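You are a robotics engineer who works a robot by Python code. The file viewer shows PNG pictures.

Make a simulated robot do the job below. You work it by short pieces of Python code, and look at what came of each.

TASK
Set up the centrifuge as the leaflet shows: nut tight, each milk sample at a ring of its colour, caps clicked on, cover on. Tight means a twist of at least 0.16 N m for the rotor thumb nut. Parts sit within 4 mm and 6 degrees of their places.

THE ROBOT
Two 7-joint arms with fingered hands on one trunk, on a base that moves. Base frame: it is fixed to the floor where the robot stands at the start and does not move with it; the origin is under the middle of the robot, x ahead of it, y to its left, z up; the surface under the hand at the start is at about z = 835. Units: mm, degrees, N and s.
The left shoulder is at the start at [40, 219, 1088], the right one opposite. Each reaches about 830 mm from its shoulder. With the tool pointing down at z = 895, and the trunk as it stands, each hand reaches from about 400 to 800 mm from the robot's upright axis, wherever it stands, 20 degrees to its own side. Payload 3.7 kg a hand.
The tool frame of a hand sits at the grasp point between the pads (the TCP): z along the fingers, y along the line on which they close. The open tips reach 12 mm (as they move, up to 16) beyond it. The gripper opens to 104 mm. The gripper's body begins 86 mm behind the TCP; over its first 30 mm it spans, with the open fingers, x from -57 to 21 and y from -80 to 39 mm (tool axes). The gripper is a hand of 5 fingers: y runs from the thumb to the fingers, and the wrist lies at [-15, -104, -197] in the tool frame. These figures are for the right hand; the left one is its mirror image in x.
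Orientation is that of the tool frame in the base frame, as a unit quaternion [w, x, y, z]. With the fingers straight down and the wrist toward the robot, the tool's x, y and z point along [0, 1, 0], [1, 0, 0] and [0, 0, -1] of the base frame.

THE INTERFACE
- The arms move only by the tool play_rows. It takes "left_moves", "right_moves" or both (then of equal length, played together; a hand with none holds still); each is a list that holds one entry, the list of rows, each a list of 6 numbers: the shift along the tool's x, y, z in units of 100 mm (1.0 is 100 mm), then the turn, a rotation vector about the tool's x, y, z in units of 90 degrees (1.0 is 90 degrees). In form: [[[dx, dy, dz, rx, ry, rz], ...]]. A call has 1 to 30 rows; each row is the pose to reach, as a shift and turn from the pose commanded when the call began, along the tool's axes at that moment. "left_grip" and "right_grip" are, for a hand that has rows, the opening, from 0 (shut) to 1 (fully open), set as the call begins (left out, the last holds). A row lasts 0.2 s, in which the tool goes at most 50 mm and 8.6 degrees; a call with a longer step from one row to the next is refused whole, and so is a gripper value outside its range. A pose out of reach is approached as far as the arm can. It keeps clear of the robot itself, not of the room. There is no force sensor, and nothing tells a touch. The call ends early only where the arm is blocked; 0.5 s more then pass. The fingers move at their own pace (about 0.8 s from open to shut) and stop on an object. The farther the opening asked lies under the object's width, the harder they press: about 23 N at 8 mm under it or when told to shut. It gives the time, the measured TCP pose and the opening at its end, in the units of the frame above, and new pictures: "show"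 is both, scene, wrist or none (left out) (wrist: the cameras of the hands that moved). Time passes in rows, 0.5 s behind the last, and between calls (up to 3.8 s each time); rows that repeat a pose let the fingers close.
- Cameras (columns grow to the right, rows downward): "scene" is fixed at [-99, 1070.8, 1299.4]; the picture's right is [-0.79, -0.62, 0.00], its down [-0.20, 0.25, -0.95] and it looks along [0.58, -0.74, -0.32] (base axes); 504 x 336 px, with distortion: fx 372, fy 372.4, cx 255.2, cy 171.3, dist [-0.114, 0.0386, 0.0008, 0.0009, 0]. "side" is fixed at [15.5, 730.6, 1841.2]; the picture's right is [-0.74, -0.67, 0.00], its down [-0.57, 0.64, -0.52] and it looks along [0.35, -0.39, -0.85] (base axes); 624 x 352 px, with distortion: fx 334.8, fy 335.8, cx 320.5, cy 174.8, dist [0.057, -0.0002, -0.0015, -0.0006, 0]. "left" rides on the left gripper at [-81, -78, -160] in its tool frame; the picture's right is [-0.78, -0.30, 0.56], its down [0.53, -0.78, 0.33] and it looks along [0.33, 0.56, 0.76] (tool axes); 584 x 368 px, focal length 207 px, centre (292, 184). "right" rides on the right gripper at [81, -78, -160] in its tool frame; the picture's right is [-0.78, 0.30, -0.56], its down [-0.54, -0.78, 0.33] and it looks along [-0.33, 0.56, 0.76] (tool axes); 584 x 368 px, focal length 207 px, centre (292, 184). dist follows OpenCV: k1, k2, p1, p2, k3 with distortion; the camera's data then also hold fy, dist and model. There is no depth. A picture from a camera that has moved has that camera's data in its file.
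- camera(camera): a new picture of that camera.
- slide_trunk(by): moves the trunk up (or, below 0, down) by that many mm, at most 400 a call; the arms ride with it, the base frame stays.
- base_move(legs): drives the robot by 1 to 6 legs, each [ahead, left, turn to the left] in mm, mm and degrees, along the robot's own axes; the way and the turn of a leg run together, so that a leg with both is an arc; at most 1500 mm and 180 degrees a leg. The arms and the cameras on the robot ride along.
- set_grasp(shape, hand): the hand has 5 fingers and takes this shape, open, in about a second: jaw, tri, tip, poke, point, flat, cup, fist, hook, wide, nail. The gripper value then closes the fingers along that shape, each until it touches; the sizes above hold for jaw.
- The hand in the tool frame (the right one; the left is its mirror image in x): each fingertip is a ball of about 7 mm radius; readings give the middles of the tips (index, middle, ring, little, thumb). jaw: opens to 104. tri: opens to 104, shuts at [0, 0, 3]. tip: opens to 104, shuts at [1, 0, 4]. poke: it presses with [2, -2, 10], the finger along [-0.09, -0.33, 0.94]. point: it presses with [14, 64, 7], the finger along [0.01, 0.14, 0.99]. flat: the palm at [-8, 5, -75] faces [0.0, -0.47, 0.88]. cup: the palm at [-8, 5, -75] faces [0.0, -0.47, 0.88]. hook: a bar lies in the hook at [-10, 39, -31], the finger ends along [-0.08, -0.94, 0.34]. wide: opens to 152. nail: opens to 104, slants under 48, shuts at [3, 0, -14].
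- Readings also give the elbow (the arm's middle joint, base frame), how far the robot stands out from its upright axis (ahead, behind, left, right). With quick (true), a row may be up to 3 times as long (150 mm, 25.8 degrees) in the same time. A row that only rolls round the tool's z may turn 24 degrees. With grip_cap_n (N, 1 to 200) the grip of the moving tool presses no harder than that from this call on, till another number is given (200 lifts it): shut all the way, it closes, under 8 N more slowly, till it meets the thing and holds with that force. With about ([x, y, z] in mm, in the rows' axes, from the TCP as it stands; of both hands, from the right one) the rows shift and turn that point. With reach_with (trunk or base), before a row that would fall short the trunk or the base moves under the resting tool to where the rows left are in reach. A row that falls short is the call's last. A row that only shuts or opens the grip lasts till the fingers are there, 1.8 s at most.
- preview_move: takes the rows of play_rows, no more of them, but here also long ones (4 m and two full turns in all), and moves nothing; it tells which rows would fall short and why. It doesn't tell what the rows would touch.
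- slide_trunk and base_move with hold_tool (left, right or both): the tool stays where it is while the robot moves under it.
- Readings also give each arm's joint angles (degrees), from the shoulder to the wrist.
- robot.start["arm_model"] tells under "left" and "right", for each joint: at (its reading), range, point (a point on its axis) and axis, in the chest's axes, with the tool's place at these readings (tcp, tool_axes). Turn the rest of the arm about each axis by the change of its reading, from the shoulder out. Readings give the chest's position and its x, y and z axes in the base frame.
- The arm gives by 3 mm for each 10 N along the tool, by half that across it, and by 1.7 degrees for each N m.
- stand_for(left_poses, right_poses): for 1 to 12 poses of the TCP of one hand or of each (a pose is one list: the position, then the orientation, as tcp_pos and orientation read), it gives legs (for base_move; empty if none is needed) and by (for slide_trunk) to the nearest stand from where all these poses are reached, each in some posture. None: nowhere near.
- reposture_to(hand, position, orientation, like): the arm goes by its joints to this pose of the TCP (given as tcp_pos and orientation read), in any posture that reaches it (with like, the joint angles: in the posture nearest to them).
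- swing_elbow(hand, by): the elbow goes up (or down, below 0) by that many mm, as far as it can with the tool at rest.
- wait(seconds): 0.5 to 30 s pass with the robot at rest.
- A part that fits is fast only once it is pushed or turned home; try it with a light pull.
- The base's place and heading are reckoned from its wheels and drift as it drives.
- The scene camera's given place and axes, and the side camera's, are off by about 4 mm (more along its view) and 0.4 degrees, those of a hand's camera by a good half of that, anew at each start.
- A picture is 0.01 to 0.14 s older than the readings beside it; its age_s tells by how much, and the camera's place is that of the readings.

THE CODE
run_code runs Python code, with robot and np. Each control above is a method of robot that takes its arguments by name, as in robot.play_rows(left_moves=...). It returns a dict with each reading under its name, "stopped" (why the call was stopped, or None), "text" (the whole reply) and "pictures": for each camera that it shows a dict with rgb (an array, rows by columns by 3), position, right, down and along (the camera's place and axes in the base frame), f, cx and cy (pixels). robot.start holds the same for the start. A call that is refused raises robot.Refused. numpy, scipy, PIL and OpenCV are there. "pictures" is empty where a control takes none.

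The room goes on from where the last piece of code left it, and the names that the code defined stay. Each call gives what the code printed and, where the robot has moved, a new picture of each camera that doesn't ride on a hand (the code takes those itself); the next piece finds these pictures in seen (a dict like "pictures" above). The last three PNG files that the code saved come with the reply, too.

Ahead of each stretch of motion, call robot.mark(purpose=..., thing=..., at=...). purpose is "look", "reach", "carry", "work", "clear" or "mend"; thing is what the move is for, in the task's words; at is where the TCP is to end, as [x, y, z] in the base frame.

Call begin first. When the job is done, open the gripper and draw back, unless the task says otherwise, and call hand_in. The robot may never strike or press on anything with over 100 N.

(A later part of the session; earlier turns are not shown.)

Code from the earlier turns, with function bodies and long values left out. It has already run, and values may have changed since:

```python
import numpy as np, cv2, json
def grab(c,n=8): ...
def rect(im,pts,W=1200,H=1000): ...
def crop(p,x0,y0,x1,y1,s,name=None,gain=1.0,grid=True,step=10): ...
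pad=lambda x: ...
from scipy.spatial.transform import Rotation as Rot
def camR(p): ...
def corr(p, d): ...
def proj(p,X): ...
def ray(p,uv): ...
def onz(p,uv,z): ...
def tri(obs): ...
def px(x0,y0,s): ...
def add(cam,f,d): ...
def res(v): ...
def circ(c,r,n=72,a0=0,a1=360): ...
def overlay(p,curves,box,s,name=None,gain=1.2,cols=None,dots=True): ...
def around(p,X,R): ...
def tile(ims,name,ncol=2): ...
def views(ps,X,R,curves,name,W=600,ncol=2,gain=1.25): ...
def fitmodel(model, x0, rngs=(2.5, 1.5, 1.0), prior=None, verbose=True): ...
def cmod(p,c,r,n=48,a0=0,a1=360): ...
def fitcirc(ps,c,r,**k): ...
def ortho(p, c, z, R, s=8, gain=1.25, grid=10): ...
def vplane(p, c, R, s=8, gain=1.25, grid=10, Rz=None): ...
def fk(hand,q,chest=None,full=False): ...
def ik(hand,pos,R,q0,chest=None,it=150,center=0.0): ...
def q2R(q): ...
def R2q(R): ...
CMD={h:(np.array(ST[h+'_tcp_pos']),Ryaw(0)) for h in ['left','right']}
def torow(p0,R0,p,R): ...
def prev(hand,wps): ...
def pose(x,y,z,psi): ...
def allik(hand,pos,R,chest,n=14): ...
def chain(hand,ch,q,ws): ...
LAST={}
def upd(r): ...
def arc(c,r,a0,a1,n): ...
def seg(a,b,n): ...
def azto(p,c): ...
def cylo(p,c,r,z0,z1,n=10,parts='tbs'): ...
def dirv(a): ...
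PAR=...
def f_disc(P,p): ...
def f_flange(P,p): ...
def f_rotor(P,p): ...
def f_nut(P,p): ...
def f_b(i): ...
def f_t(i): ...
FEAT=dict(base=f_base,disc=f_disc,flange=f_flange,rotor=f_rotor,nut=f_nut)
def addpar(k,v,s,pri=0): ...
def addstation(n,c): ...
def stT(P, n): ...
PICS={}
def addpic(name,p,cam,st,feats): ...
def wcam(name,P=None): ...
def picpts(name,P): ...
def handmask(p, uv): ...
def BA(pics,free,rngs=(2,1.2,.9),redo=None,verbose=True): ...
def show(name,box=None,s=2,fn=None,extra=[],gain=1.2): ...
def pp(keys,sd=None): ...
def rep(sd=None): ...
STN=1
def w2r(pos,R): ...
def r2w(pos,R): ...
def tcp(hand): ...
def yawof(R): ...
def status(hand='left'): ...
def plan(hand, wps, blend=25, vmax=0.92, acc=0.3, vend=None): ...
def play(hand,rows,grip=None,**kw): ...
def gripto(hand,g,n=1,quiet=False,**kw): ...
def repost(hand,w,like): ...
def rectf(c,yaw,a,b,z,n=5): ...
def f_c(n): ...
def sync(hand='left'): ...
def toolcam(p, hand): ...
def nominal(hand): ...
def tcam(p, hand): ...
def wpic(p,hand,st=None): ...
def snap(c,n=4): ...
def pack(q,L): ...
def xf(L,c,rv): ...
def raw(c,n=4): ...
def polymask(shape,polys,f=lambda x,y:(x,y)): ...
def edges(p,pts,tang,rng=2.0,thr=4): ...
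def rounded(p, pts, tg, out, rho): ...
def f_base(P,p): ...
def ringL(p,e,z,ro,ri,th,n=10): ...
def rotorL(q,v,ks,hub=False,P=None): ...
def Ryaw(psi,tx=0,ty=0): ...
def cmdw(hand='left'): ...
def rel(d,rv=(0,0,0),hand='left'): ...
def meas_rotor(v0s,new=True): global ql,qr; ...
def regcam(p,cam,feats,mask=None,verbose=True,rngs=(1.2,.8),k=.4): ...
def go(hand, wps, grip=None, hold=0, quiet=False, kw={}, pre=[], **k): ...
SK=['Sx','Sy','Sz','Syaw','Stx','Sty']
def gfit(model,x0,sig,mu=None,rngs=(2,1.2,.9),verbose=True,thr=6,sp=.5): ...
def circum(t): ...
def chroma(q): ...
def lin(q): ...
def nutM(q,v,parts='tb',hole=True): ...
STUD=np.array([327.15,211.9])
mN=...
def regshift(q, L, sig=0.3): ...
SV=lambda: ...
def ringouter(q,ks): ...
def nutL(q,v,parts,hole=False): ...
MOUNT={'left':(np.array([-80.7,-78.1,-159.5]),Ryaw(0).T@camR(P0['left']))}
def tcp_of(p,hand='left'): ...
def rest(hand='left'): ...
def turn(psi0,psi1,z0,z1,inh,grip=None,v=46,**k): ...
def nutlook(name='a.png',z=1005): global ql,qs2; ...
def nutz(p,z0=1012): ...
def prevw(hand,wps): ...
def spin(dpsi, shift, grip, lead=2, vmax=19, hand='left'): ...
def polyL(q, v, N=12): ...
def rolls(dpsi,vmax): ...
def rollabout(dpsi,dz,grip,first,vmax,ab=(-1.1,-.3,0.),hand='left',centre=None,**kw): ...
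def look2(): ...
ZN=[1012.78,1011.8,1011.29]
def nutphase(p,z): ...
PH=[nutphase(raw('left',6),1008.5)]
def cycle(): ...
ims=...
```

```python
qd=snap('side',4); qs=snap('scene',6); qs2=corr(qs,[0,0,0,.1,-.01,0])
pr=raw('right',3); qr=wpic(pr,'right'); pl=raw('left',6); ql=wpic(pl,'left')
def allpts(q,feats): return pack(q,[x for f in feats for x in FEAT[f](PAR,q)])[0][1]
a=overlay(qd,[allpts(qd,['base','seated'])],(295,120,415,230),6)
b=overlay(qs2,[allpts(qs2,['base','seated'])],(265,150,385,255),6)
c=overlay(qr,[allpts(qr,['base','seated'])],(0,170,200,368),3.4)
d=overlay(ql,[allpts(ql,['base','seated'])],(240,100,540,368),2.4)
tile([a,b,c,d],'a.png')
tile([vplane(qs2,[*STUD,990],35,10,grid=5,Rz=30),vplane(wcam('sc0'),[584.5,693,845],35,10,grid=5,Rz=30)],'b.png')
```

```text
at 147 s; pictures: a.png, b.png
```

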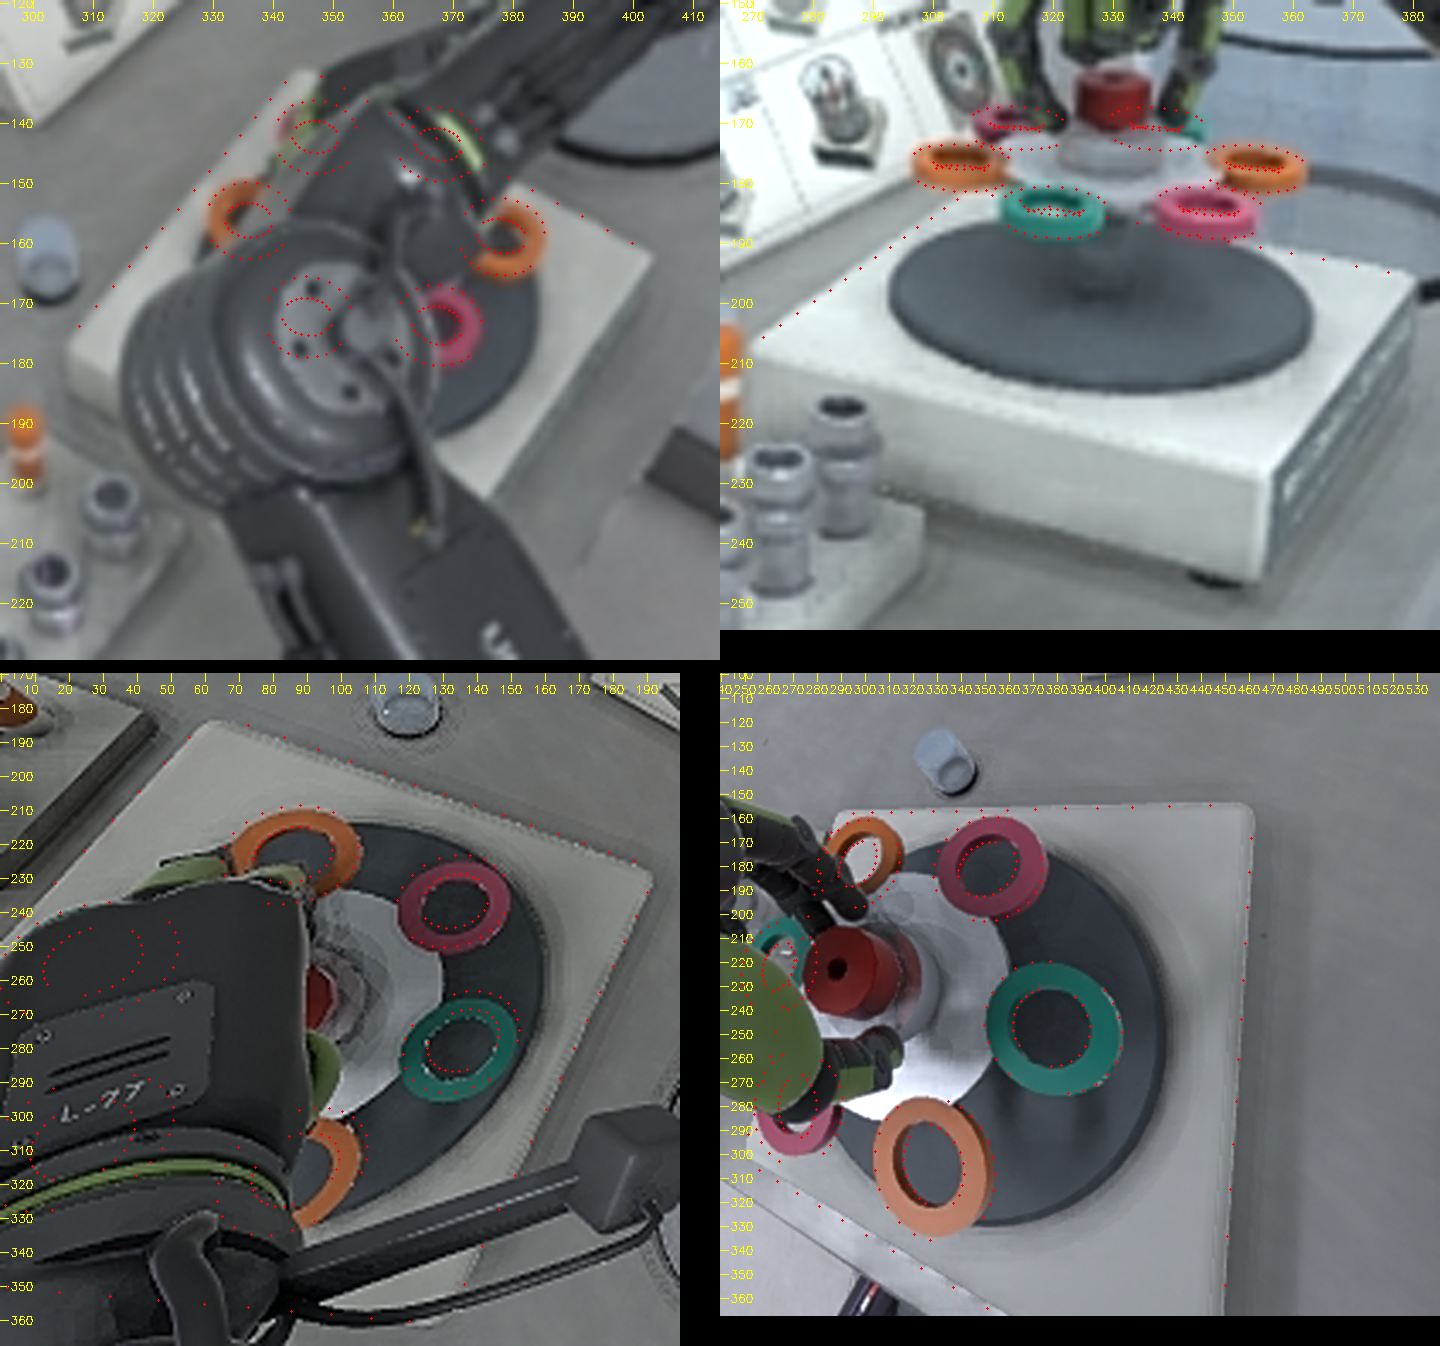

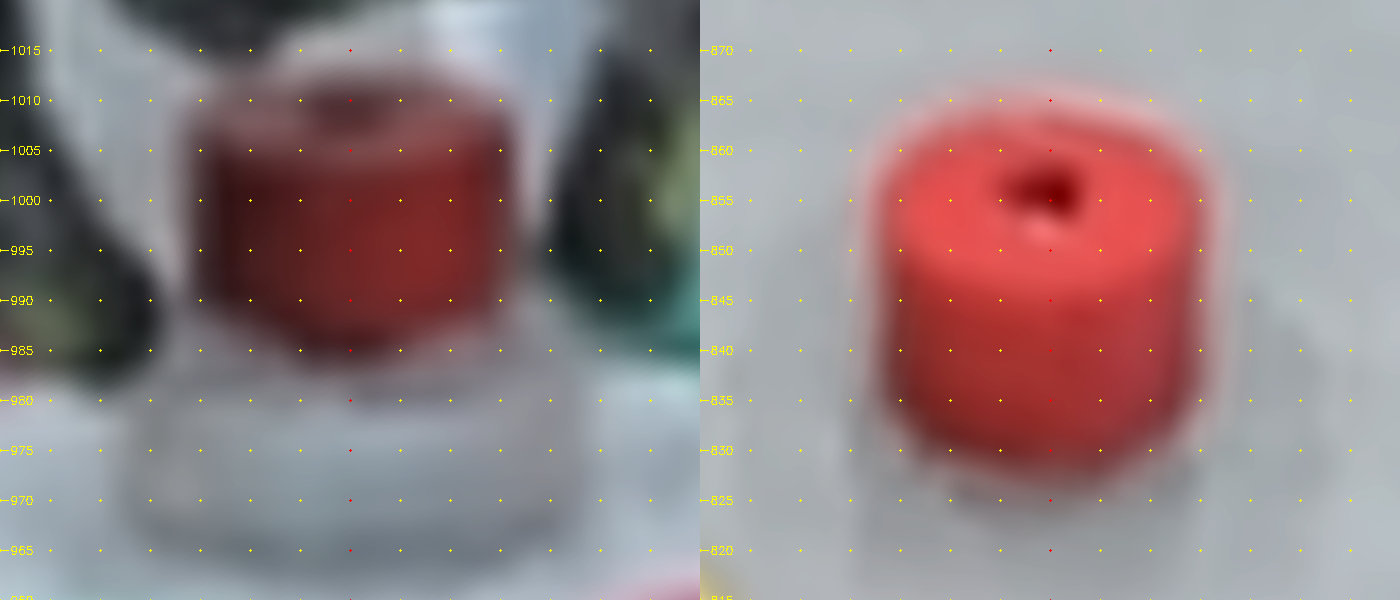

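```python
def camyaw():
    p=raw('left',4); q=wpic(p,'left'); q['mask']=mN
    def mk(d):
        qq=dict(q); R=Rot.from_rotvec(np.radians(d[3:])).as_matrix(); c=np.r_[STUD,1000]
        qq['position']=R@(q['position']-c)+c+d[:3]
        for k in('right','down','along'): qq[k]=R@q[k]
        return qq
    L=[x for f in ['seated2'] for x in FEAT[f](PAR,q)]
    d=gfit(lambda d:pack(mk(d),L),np.zeros(6),[1,1,.7,.15,.15,1],rngs=(2,1.2,.9),verbose=False)
    R=camR(mk(d))@MOUNT['left'][1].T; y=yawof(R); cy=yawof(cmdw()[1]); a,Rr=tcp_of(p)
    print('   yaw lag by picture %.2f (±%.2f), by reading %.2f / %.2f'%(y-cy,gfit.sd[5],yawof(Rr)-cy,yawof(tcp('left')[1])-cy),'tcp-cmd',a-cmdw()[0])
    nutphase(p,1008); return p
S2=['Ux','Uy','Uz','Uyaw','Utx','Uty']
for k,k0 in zip(S2,SK): addpar(k,PAR[k0],3 if k[1]!='t' else .3,PAR[k0])
FEAT['seated2']=lambda P,p:rotorL(p,np.array([P[k] for k in S2]),range(6),P=P)
pl['mask']=mN; pr['mask']=polymask((368,584),[[(0,235),(60,220),(92,228),(101,300),(88,335),(200,290),(200,368),(0,368)]])
addpic('l7',pl,'left',1,['base','seated2']); addpic('r7',pr,'right',1,['base','seated2'])
PAR['Uyaw']-=1
sd=BA(['l7','r7'],S2+['l7_%d'%j for j in range(6)]+['r7_%d'%j for j in range(6)],rngs=(2,1.2,.9)); pp(S2,sd)
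for n in ['l7','r7']: print(n,np.array([PAR['%s_%d'%(n,j)] for j in range(6)]))
robot.mark(purpose='work',thing='rotor thumb nut',at=[327.,212.,1002.])
go('left',[rel([0,0,5])],acc=.2)
gripto('left',0.0,1)
p=camyaw(); ims=[crop(p,252,182,352,282,5,None,1.5)]
rollabout(-10,0,0.0,False,4)
p=camyaw(); ims+=[crop(p,252,182,352,282,5,None,1.5)]
tile(ims,'a.png')
```

```text
{'l7': (182, 0.1), 'r7': (135, 0.12)}
Ux 326.90±0.20, Uy 212.19±0.18, Uz 969.94±0.38, Uyaw -84.04±0.11, Utx 0.05±0.21, Uty 0.12±0.18
l7 [-0.17  0.68  0.01 -0.19 -0.1   0.04]
r7 [-0.04 -0.34  0.2   0.13  0.05  0.09]
1 rows t 147.6 left tcp [ 326.77  212.89 1000.8 ] yaw 44.9 zaxis [-0.26 -0.02] | cmd [ 326.58  212.89 1002.4 ] yaw 45.0 w 43.5 stopped None
   tips [[-8.6, 27.6, 3.8], [8.3, 28.4, 3.7], [25.3, -7.7, -55.0], [35.7, -7.6, -61.8], [-0.1, -29.3, 3.0]] q [ 119.   -7.  -98.   86.   93. -107.  132.]
t 148.9 left tcp [ 326.17  211.79 1001.7 ] yaw 44.8 zaxis [-0.19 -0.17] | cmd [ 326.58  212.89 1002.4 ] yaw 45.0 w 27.9 stopped None
   tips [[-8.6, 18.4, 3.2], [7.8, 20.1, 3.8], [25.5, -6.6, -58.0], [36.2, -8.2, -63.0], [-0.1, -20.5, 2.1]] q [ 119.   -7.  -98.   86.   93. -107.  132.]
   yaw lag by picture -0.25 (±0.07), by reading -0.35 / -0.24 tcp-cmd [ 1.36 -0.02 -1.11]
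   z 1009.05 phase 23.3 amp 0.15
6 rows t 150.6 left tcp [ 326.68  213.89 1002.4 ] yaw 35.0 zaxis [-0.36  0.06] | cmd [ 326.76  212.97 1002.4 ] yaw 35.0 w 24.5 stopped None
   tips [[-8.1, 18.8, 3.7], [9.8, 19.2, 2.5], [25.6, -3.6, -65.3], [37.7, -5.0, -71.0], [-3.7, -19.8, 2.3]] q [ 119.   -4.  -97.   91.   89. -103.  125.]
   yaw lag by picture -0.09 (±0.07), by reading -0.04 / 0.01 tcp-cmd [ 0.2  -1.12 -0.66]
   z 1006.90 phase 27.4 amp 0.08
at 151 s; pictures: scene, side, a.png
```

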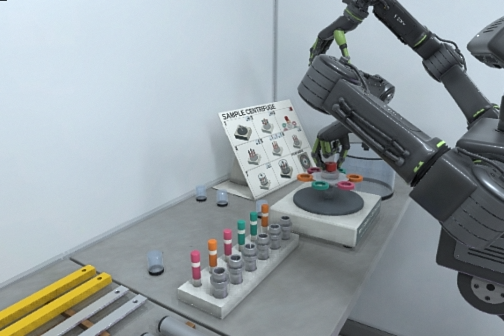

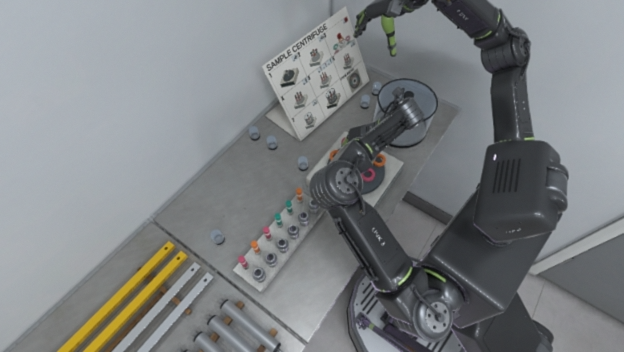

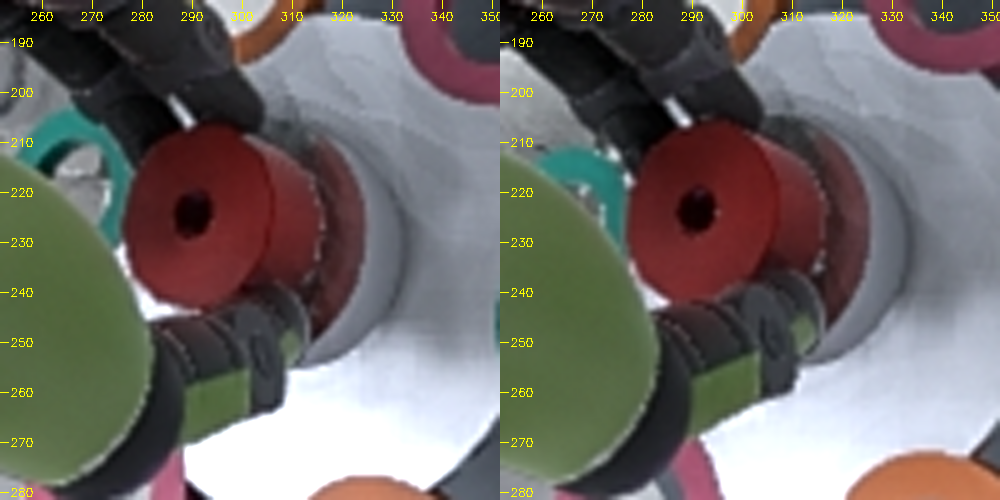

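```python
rollabout(-12,0,0.0,False,5)
p=camyaw(); ims=[crop(p,252,182,352,282,5,None,1.5)]
if abs(LAST['left_fingertips'][4][0])<7.5:
    rollabout(-12,0,0.0,False,5)
    p=camyaw(); ims+=[crop(p,252,182,352,282,5,None,1.5)]
tile(ims,'a.png')
```

```text
6 rows t 152.3 left tcp [ 326.97  212.49 1002.  ] yaw 23.8 zaxis [0.06 0.1 ] | cmd [ 327.    213.03 1002.4 ] yaw 23.0 w 23.3 stopped None
   tips [[-8.7, 17.4, 3.4], [9.2, 17.6, 3.5], [25.6, -3.6, -65.3], [37.7, -5.0, -71.0], [-4.5, -18.9, 3.0]] q [118.  -0. -96.  96.  85. -98. 117.]
   yaw lag by picture 0.66 (±0.08), by reading 0.76 / 0.76 tcp-cmd [ 0.47 -0.02 -0.43]
   z 1009.80 phase 26.0 amp 0.28
6 rows t 153.8 left tcp [ 327.47  212.29 1002.3 ] yaw 12.2 zaxis [-0.11  0.23] | cmd [ 327.23  213.04 1002.4 ] yaw 11.0 w 23.1 stopped None
   tips [[-8.1, 18.2, 4.6], [10.9, 16.9, 3.8], [25.6, -3.6, -65.3], [37.7, -5.0, -71.0], [-7.5, -19.4, 3.2]] q [118.   3. -96. 101.  82. -93. 108.]
   yaw lag by picture 1.08 (±0.07), by reading 1.09 / 1.18 tcp-cmd [ 1.35 -1.41 -0.38]
   z 1007.43 phase 24.1 amp 0.33
at 154 s; pictures: scene, side, a.png
```

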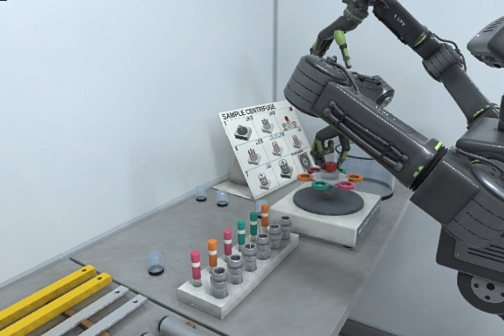

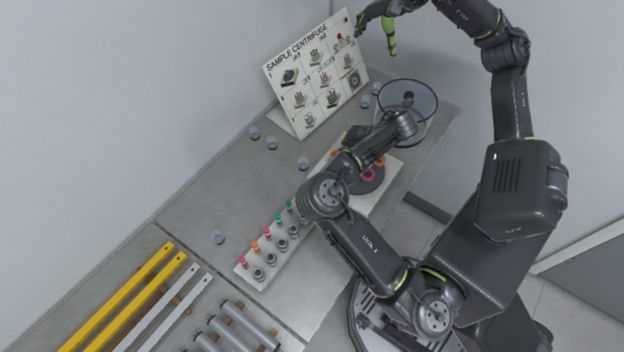

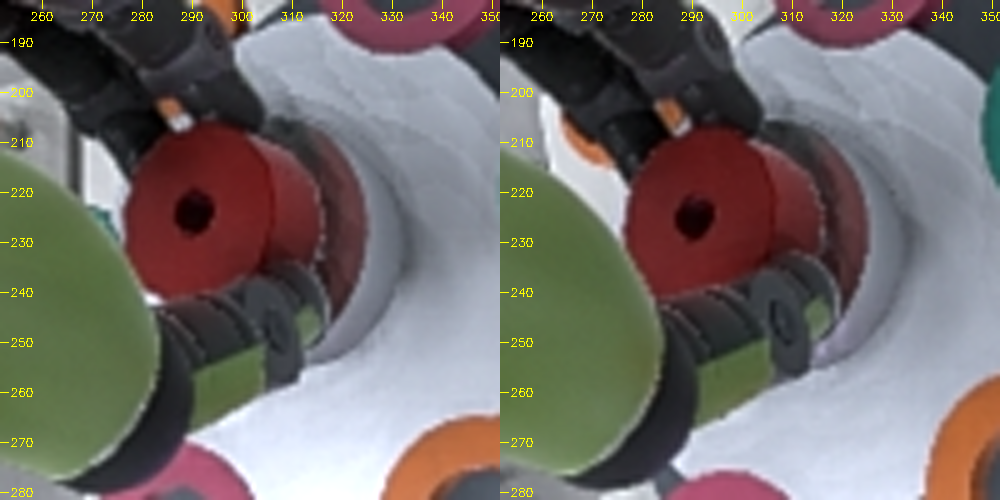

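```python
PSI=-53.4
B={i:np.array([PAR['b%dx'%i],PAR['b%dy'%i]]) for i in range(1,7)}; T={i:np.array([PAR['t%dx'%i],PAR['t%dy'%i]]) for i in range(1,7)}
print(B,T,PAR['bkz'],PAR['tz'])
robot.mark(purpose='reach',thing='bucket',at=[*map(float,B[6]),910.])
c=cmdw()[0]
go('left',[[c[0],c[1],1055,11],[*B[6],1040,PSI],[*B[6],942,PSI]],grip=.36,pre=[[0,0,.3],[0,0,.6]],blend=[25,50],hold=1)
rest()
pl=raw('left',5); pl['mask']=PICS['l3']['p']['mask']
addpic('l8',pl,'left',1,['b6','b5','t6','t5','base'])
pr=raw('right',3); addpic('r8',pr,'right',1,['base','seated2'])
show('l8',(200,110,440,340),5,'a.png',gain=1.4);show('r8',(0,150,220,368),4,'b.png')
qs=snap('scene',3); crop(qs,230,130,340,260,8,'c.png');
```

```text
{1: array([313.41, 658.41]), 2: array([319.36, 606.81]), 3: array([325.21, 555.19]), 4: array([331.05, 503.42]), 5: array([337.03, 451.72]), 6: array([342.77, 399.94])} {1: array([369.32, 664.68]), 2: array([375.18, 612.98]), 3: array([380.91, 561.31]), 4: array([386.58, 509.63]), 5: array([392.56, 458.1 ]), 6: array([398.45, 406.56])} 913.6749221903813 932.6251662349474
17 rows t 158.8 left tcp [344.39 401.77 940.3 ] yaw -53.2 zaxis [0. 0.] | cmd [342.77 399.94 942.  ] yaw -53.4 w 39.3 stopped None
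   tips [[-7.1, 25.9, 4.3], [9.4, 26.0, 2.6], [25.7, -7.8, -54.9], [35.8, -8.2, -61.8], [-0.8, -26.3, 2.9]] q [ 96.  54. -87. 117.  89. -59.  12.]
   at rest [344.1  400.35 941.76] yaw -53.3 minus cmd [ 1.34  0.41 -0.24]
at 159 s; pictures: scene, side, a.png, b.png, c.png
```

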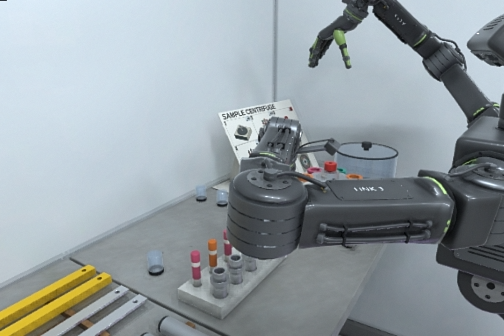

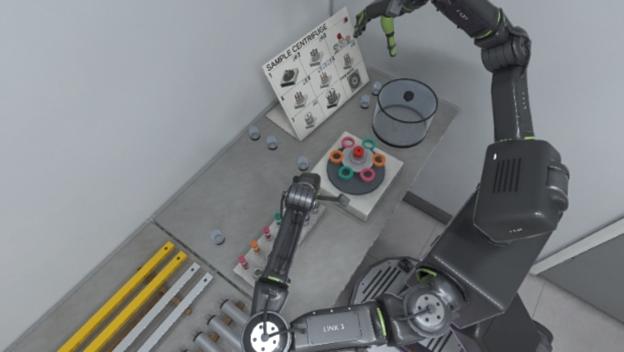

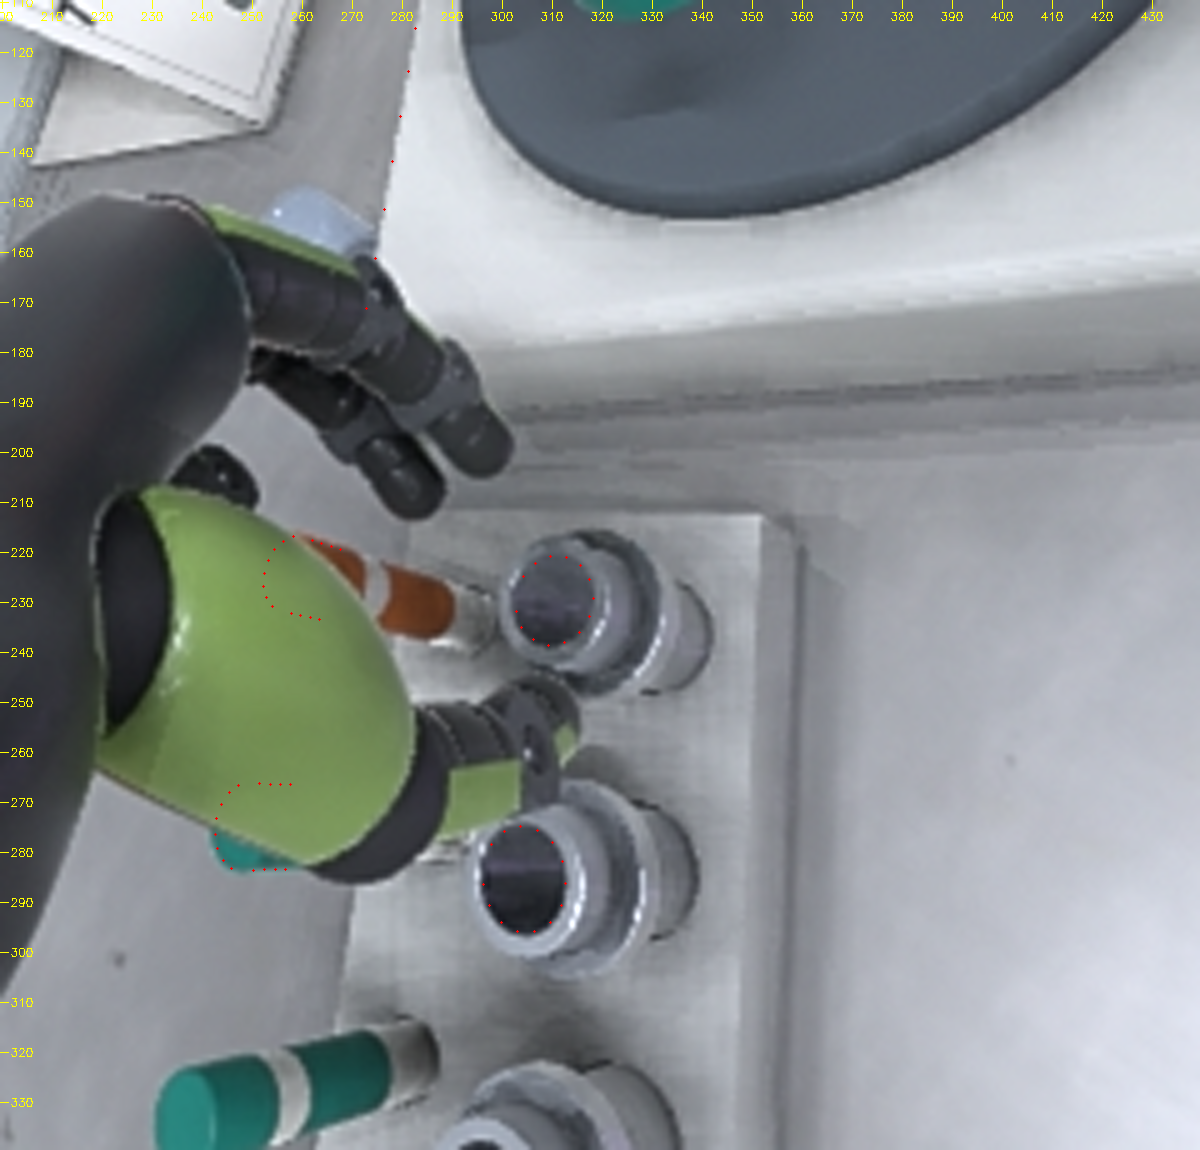

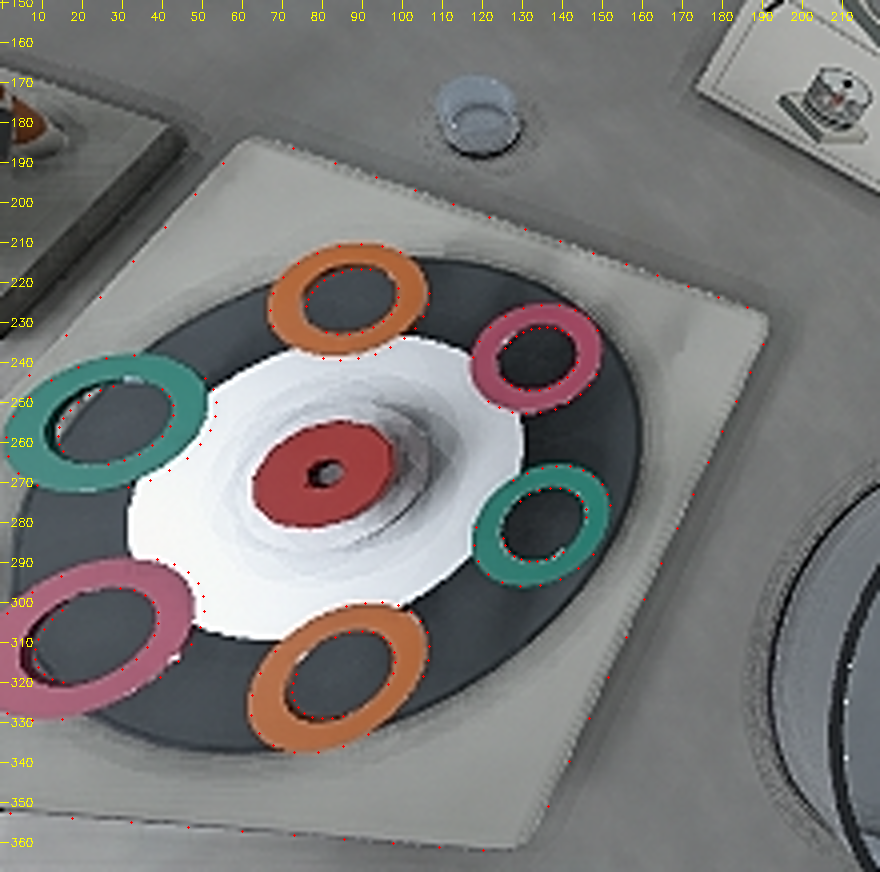

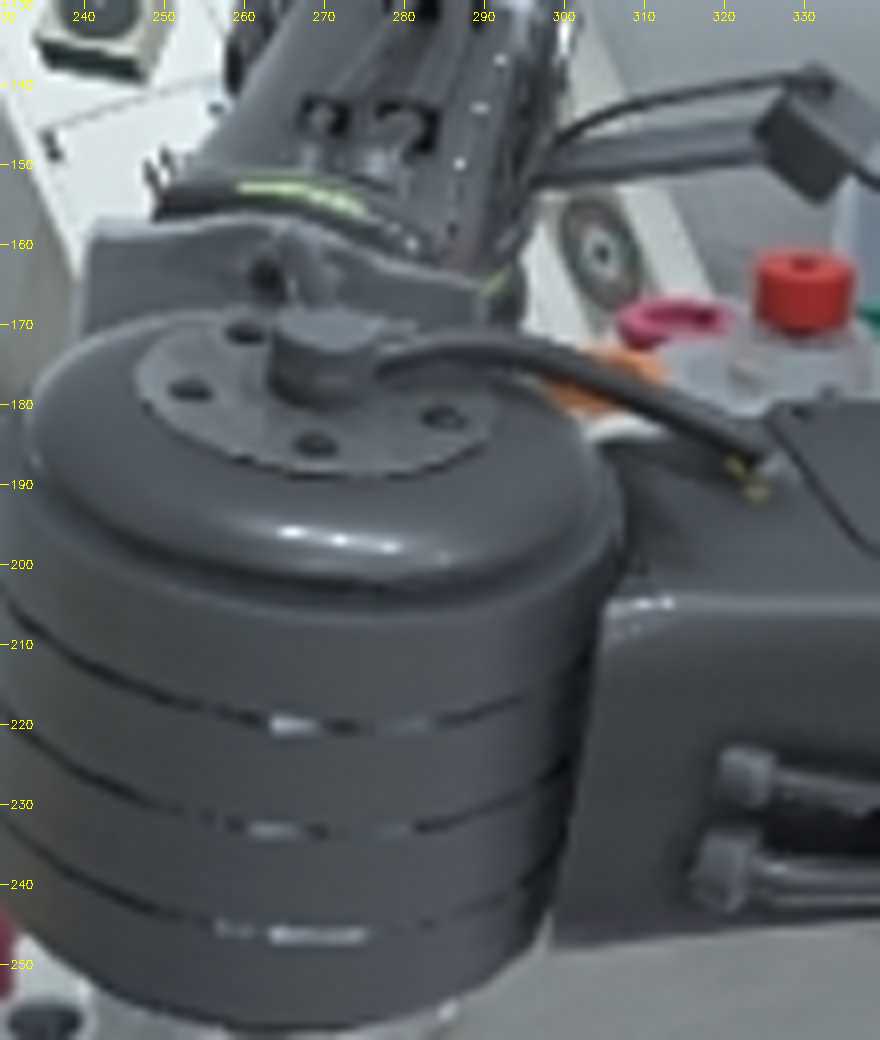

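```python
PICS['l8']['p']['mask']=polymask((368,584),[[(200,150),(240,147),(275,160),(303,197),(300,206),(287,214),(262,214),(280,245),(300,246),(316,247),(317,265),(310,274),(290,280),(275,288),(200,262)]])
PICS['l8']['feats']=['b6','b5','t4','base']
sd=BA(['l7','r7','r8','l8'],S2+['%s_%d'%(n,j) for j in range(6) for n in['l7','r7','r8','l8']],rngs=(1.2,.9)); pp(S2,sd)
print(np.array([PAR['l8_%d'%j] for j in range(6)]))
q=wcam('l8')
def bucketL(q,c,d,rack=True):
    ri,rn,zc,rc,tc,rb,zr=d; z=c[2]
    L=[arc(c,ri,0,360,20)]+cylo(q,c,rn,z-zc,z,12,'tn')+cylo(q,c,rc,z-zc-tc,z-zc,14,'nb')
    az,_=azto(q,c); L+=[arc([c[0],c[1],z-zc],rc,az+70,az+125,5),arc([c[0],c[1],z-zc],rc,az-125,az-70,5)]
    if rack: L+=cylo(q,c,rb,z-zr,z-zr+12,12,'bs')
    return L
d0=[9.2,12.8,17,17.5,4,12.8,53]
f=lambda v:pack(q,bucketL(q,[v[0],v[1],913.7],v[4:])+bucketL(q,[v[2],v[3],913.7],v[4:]))
v=gfit(f,[*B[5],*B[6]]+d0,[1]*4+[1,1,3,1,2,1,3],rngs=(1.5,1.2,.9))
overlay(q,[f(v)[0][1]],(285,205,355,315),11,'a.png',1.3)
BD=v[4:].copy()
```

```text
{'l7': (182, 0.11), 'r7': (135, 0.11), 'r8': (244, 0.11), 'l8': (58, 0.29)}
Ux 326.86±0.16, Uy 212.23±0.15, Uz 970.08±0.34, Uyaw -84.06±0.08, Utx 0.06±0.19, Uty 0.12±0.16
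[ 0.18 -0.13 -0.03  0.04  0.03 -0.09]
 gfit [336.82 451.32 342.71 399.39   9.55  13.07  13.79  17.6    1.86  13.08  55.11] ± [0.12 0.1  0.12 0.09 0.09 0.1  0.45 0.14 0.67 0.15 0.64] n 163 good 125 med 0.14
at 159 s; pictures: a.png
```

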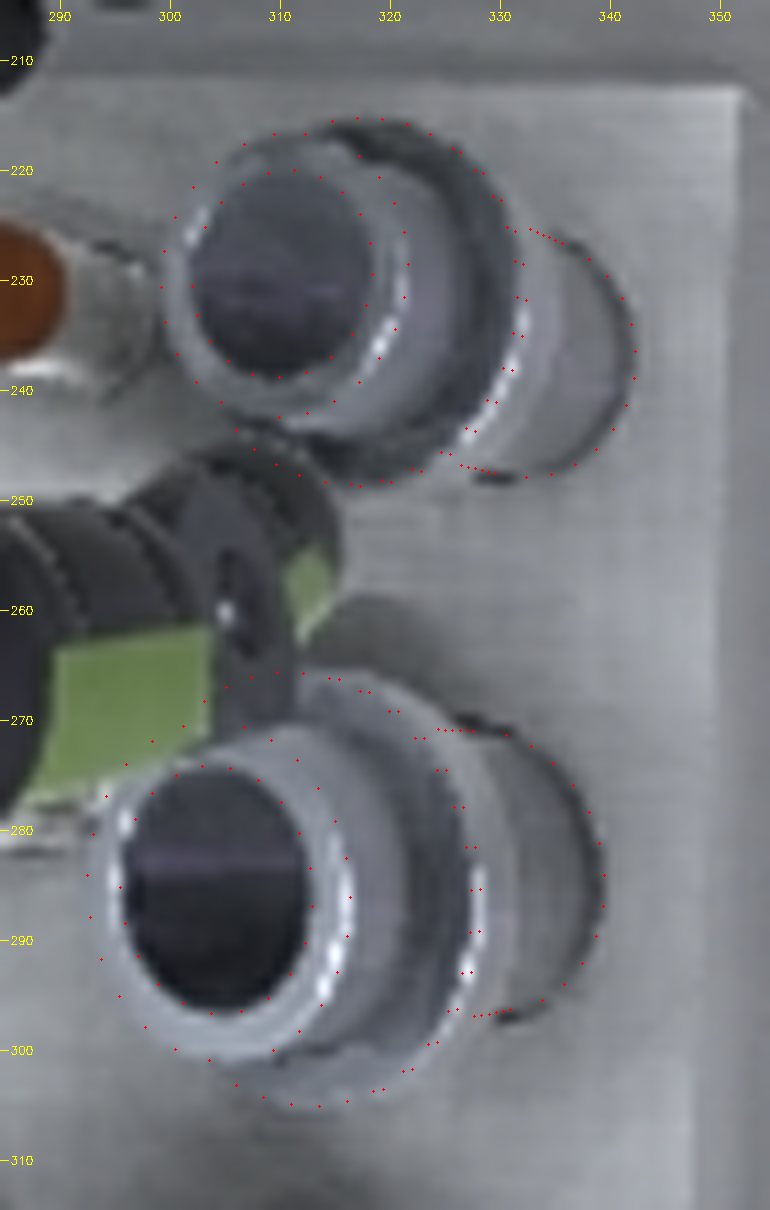

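```python
BD=np.array([9.5,12.8,15,17.5,8,12.8,55])
robot.mark(purpose='reach',thing='bucket',at=[*map(float,B[6]),911.])
g=B[6]+[-.3,-.6]
go('left',[[*g,911,PSI]],acc=.15)
gripto('left',0.0,1,grip_cap_n=14)
pw,Rw=rest()
pl=raw('left',5); q=wpic(pl,'left')
overlay(q,[pack(q,bucketL(q,[*B[6],913.7],BD))[0][1],pack(q,bucketL(q,[*B[5],913.7],BD))[0][1]],(262,190,362,320),9,'a.png',1.4);
```

```text
4 rows t 159.9 left tcp [343.29 399.27 910.5 ] yaw -53.1 zaxis [-0.04  0.11] | cmd [342.47 399.34 911.  ] yaw -53.4 w 39.3 stopped None
   tips [[-7.1, 25.9, 4.3], [9.4, 26.0, 2.6], [25.7, -7.8, -54.9], [35.8, -8.2, -61.8], [-0.8, -26.3, 2.9]] q [ 92.  54. -89. 118.  84. -56.  13.]
t 161.6 left tcp [342.99 398.87 911.5 ] yaw -53.3 zaxis [-0.11 -0.04] | cmd [342.47 399.34 911.  ] yaw -53.4 w 19.8 stopped None
   tips [[-8.5, 15.1, 4.2], [9.1, 16.7, 2.8], [24.3, -6.9, -60.3], [35.9, -6.7, -65.5], [0.3, -16.7, 2.0]] q [ 92.  54. -89. 118.  84. -56.  13.]
   at rest [343.16 398.73 910.53] yaw -53.4 minus cmd [ 0.69 -0.61 -0.47]
at 162 s; pictures: scene, side, a.png
```

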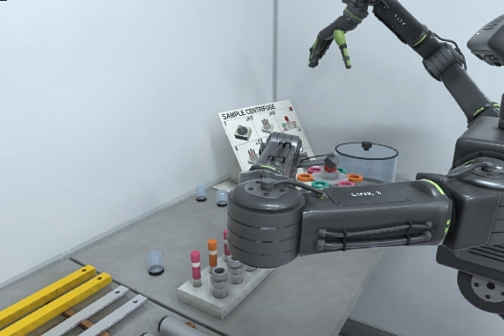

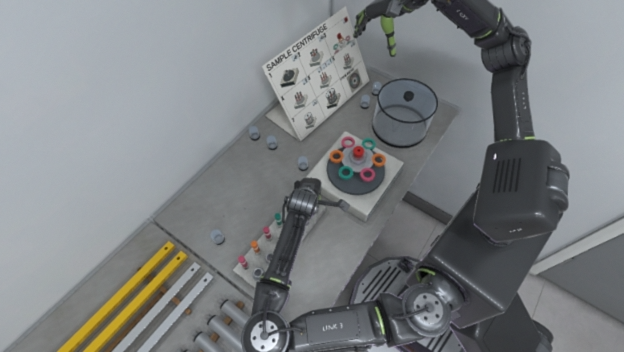

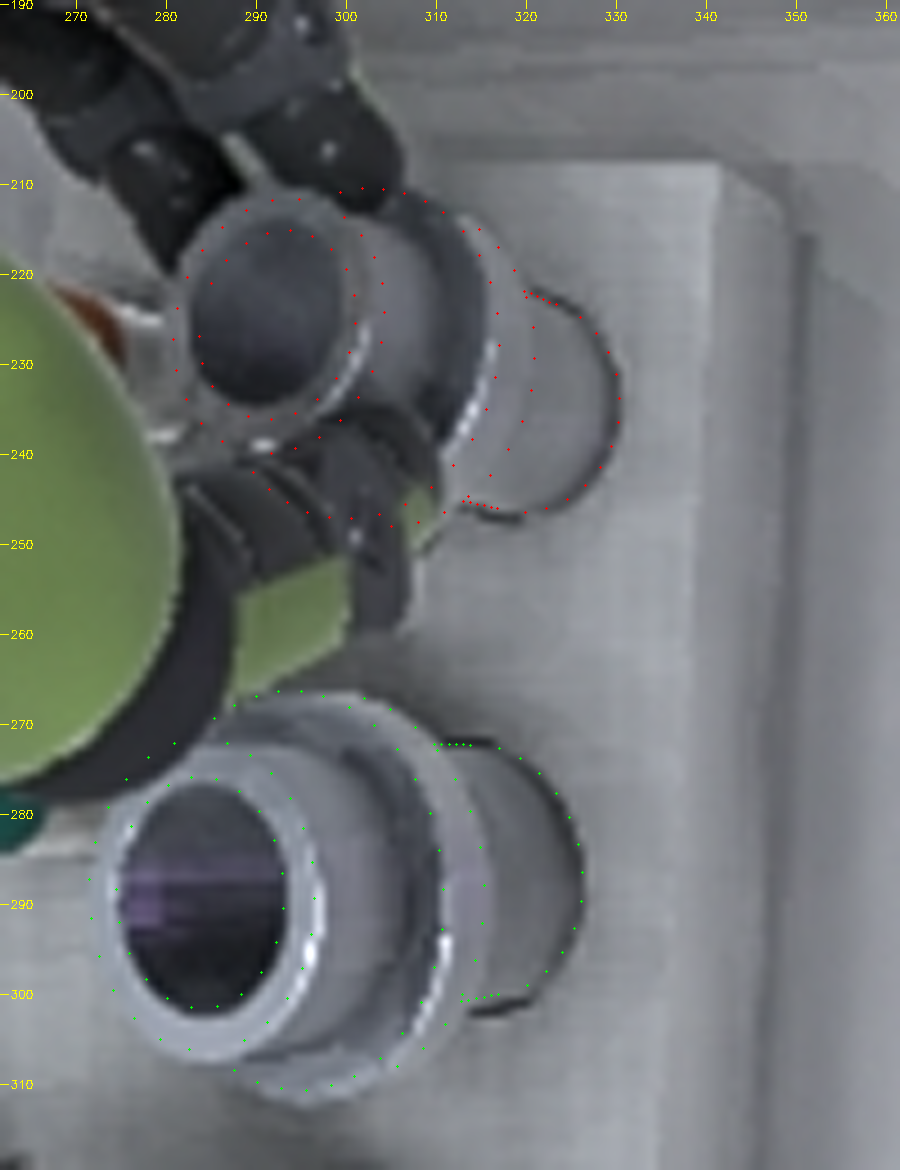

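```python
def ring(k): return np.array([PAR['Ux'],PAR['Uy']])+PAR['rp']*dirv(PAR['Uyaw']+60*k)
print([ring(k) for k in range(6)])
g=ring(0)
robot.mark(purpose='carry',thing='bucket',at=[*map(float,g),990.])
c=cmdw()[0]
go('left',[([c[0],c[1],945,PSI],14),[c[0],c[1],1105,PSI],[*g,1105,PSI],[*g,1056,PSI]],blend=[0,70,25],hold=1)
pw,Rw=rest()
mB=polymask((368,584),[[(0,235),(90,235),(175,175),(220,145),(250,147),(280,160),(308,205),(322,210),(345,225),(345,250),(312,252),(308,262),(286,270),(262,280),(220,275),(200,320),(170,368),(0,368)]])
ql=regcam(raw('left',6),'left',['seated2'],mB); qs=corr(snap('scene',4),[0,0,0,.1,-.01,0]); qd=snap('side',3); qr=snap('right',3)
overlay(ql,[allpts(ql,['seated2']),pack(ql,bucketL(ql,pw+[0,0,3],BD))[0][1]],(262,190,372,300),10,'a.png',1.4)
tile([vplane(qs,[*g,1010],50,6,grid=10,Rz=70),vplane(qd,[*g,1010],50,6,grid=10,Rz=70)],'b.png')
crop(qr,0,150,220,368,4,'c.png',1.3);
```

```text
[array([333.7 , 146.51]), array([387.2, 185.3]), array([380.36, 251.02]), array([320.02, 277.96]), array([266.52, 239.17]), array([273.36, 173.44])]
15 rows t 165.8 left tcp [ 333.9   147.48 1056.3 ] yaw -53.2 zaxis [0.11 0.04] | cmd [ 333.7   146.51 1056.  ] yaw -53.4 w 17.5 stopped None
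   tips [[-8.9, 12.5, 4.6], [8.7, 15.1, 3.1], [24.6, -3.0, -64.9], [37.0, -6.0, -69.4], [0.2, -17.1, 2.4]] q [114.   9. -87.  91.  94. -64.  34.]
   at rest [ 334.66  146.64 1055.33] yaw -53.3 minus cmd [ 0.96  0.13 -0.67]
 reg left [ 0.03 -0.31  0.25  0.07 -0.05 -0.09] 135 0.12
at 166 s; pictures: scene, side, a.png, b.png, c.png
```

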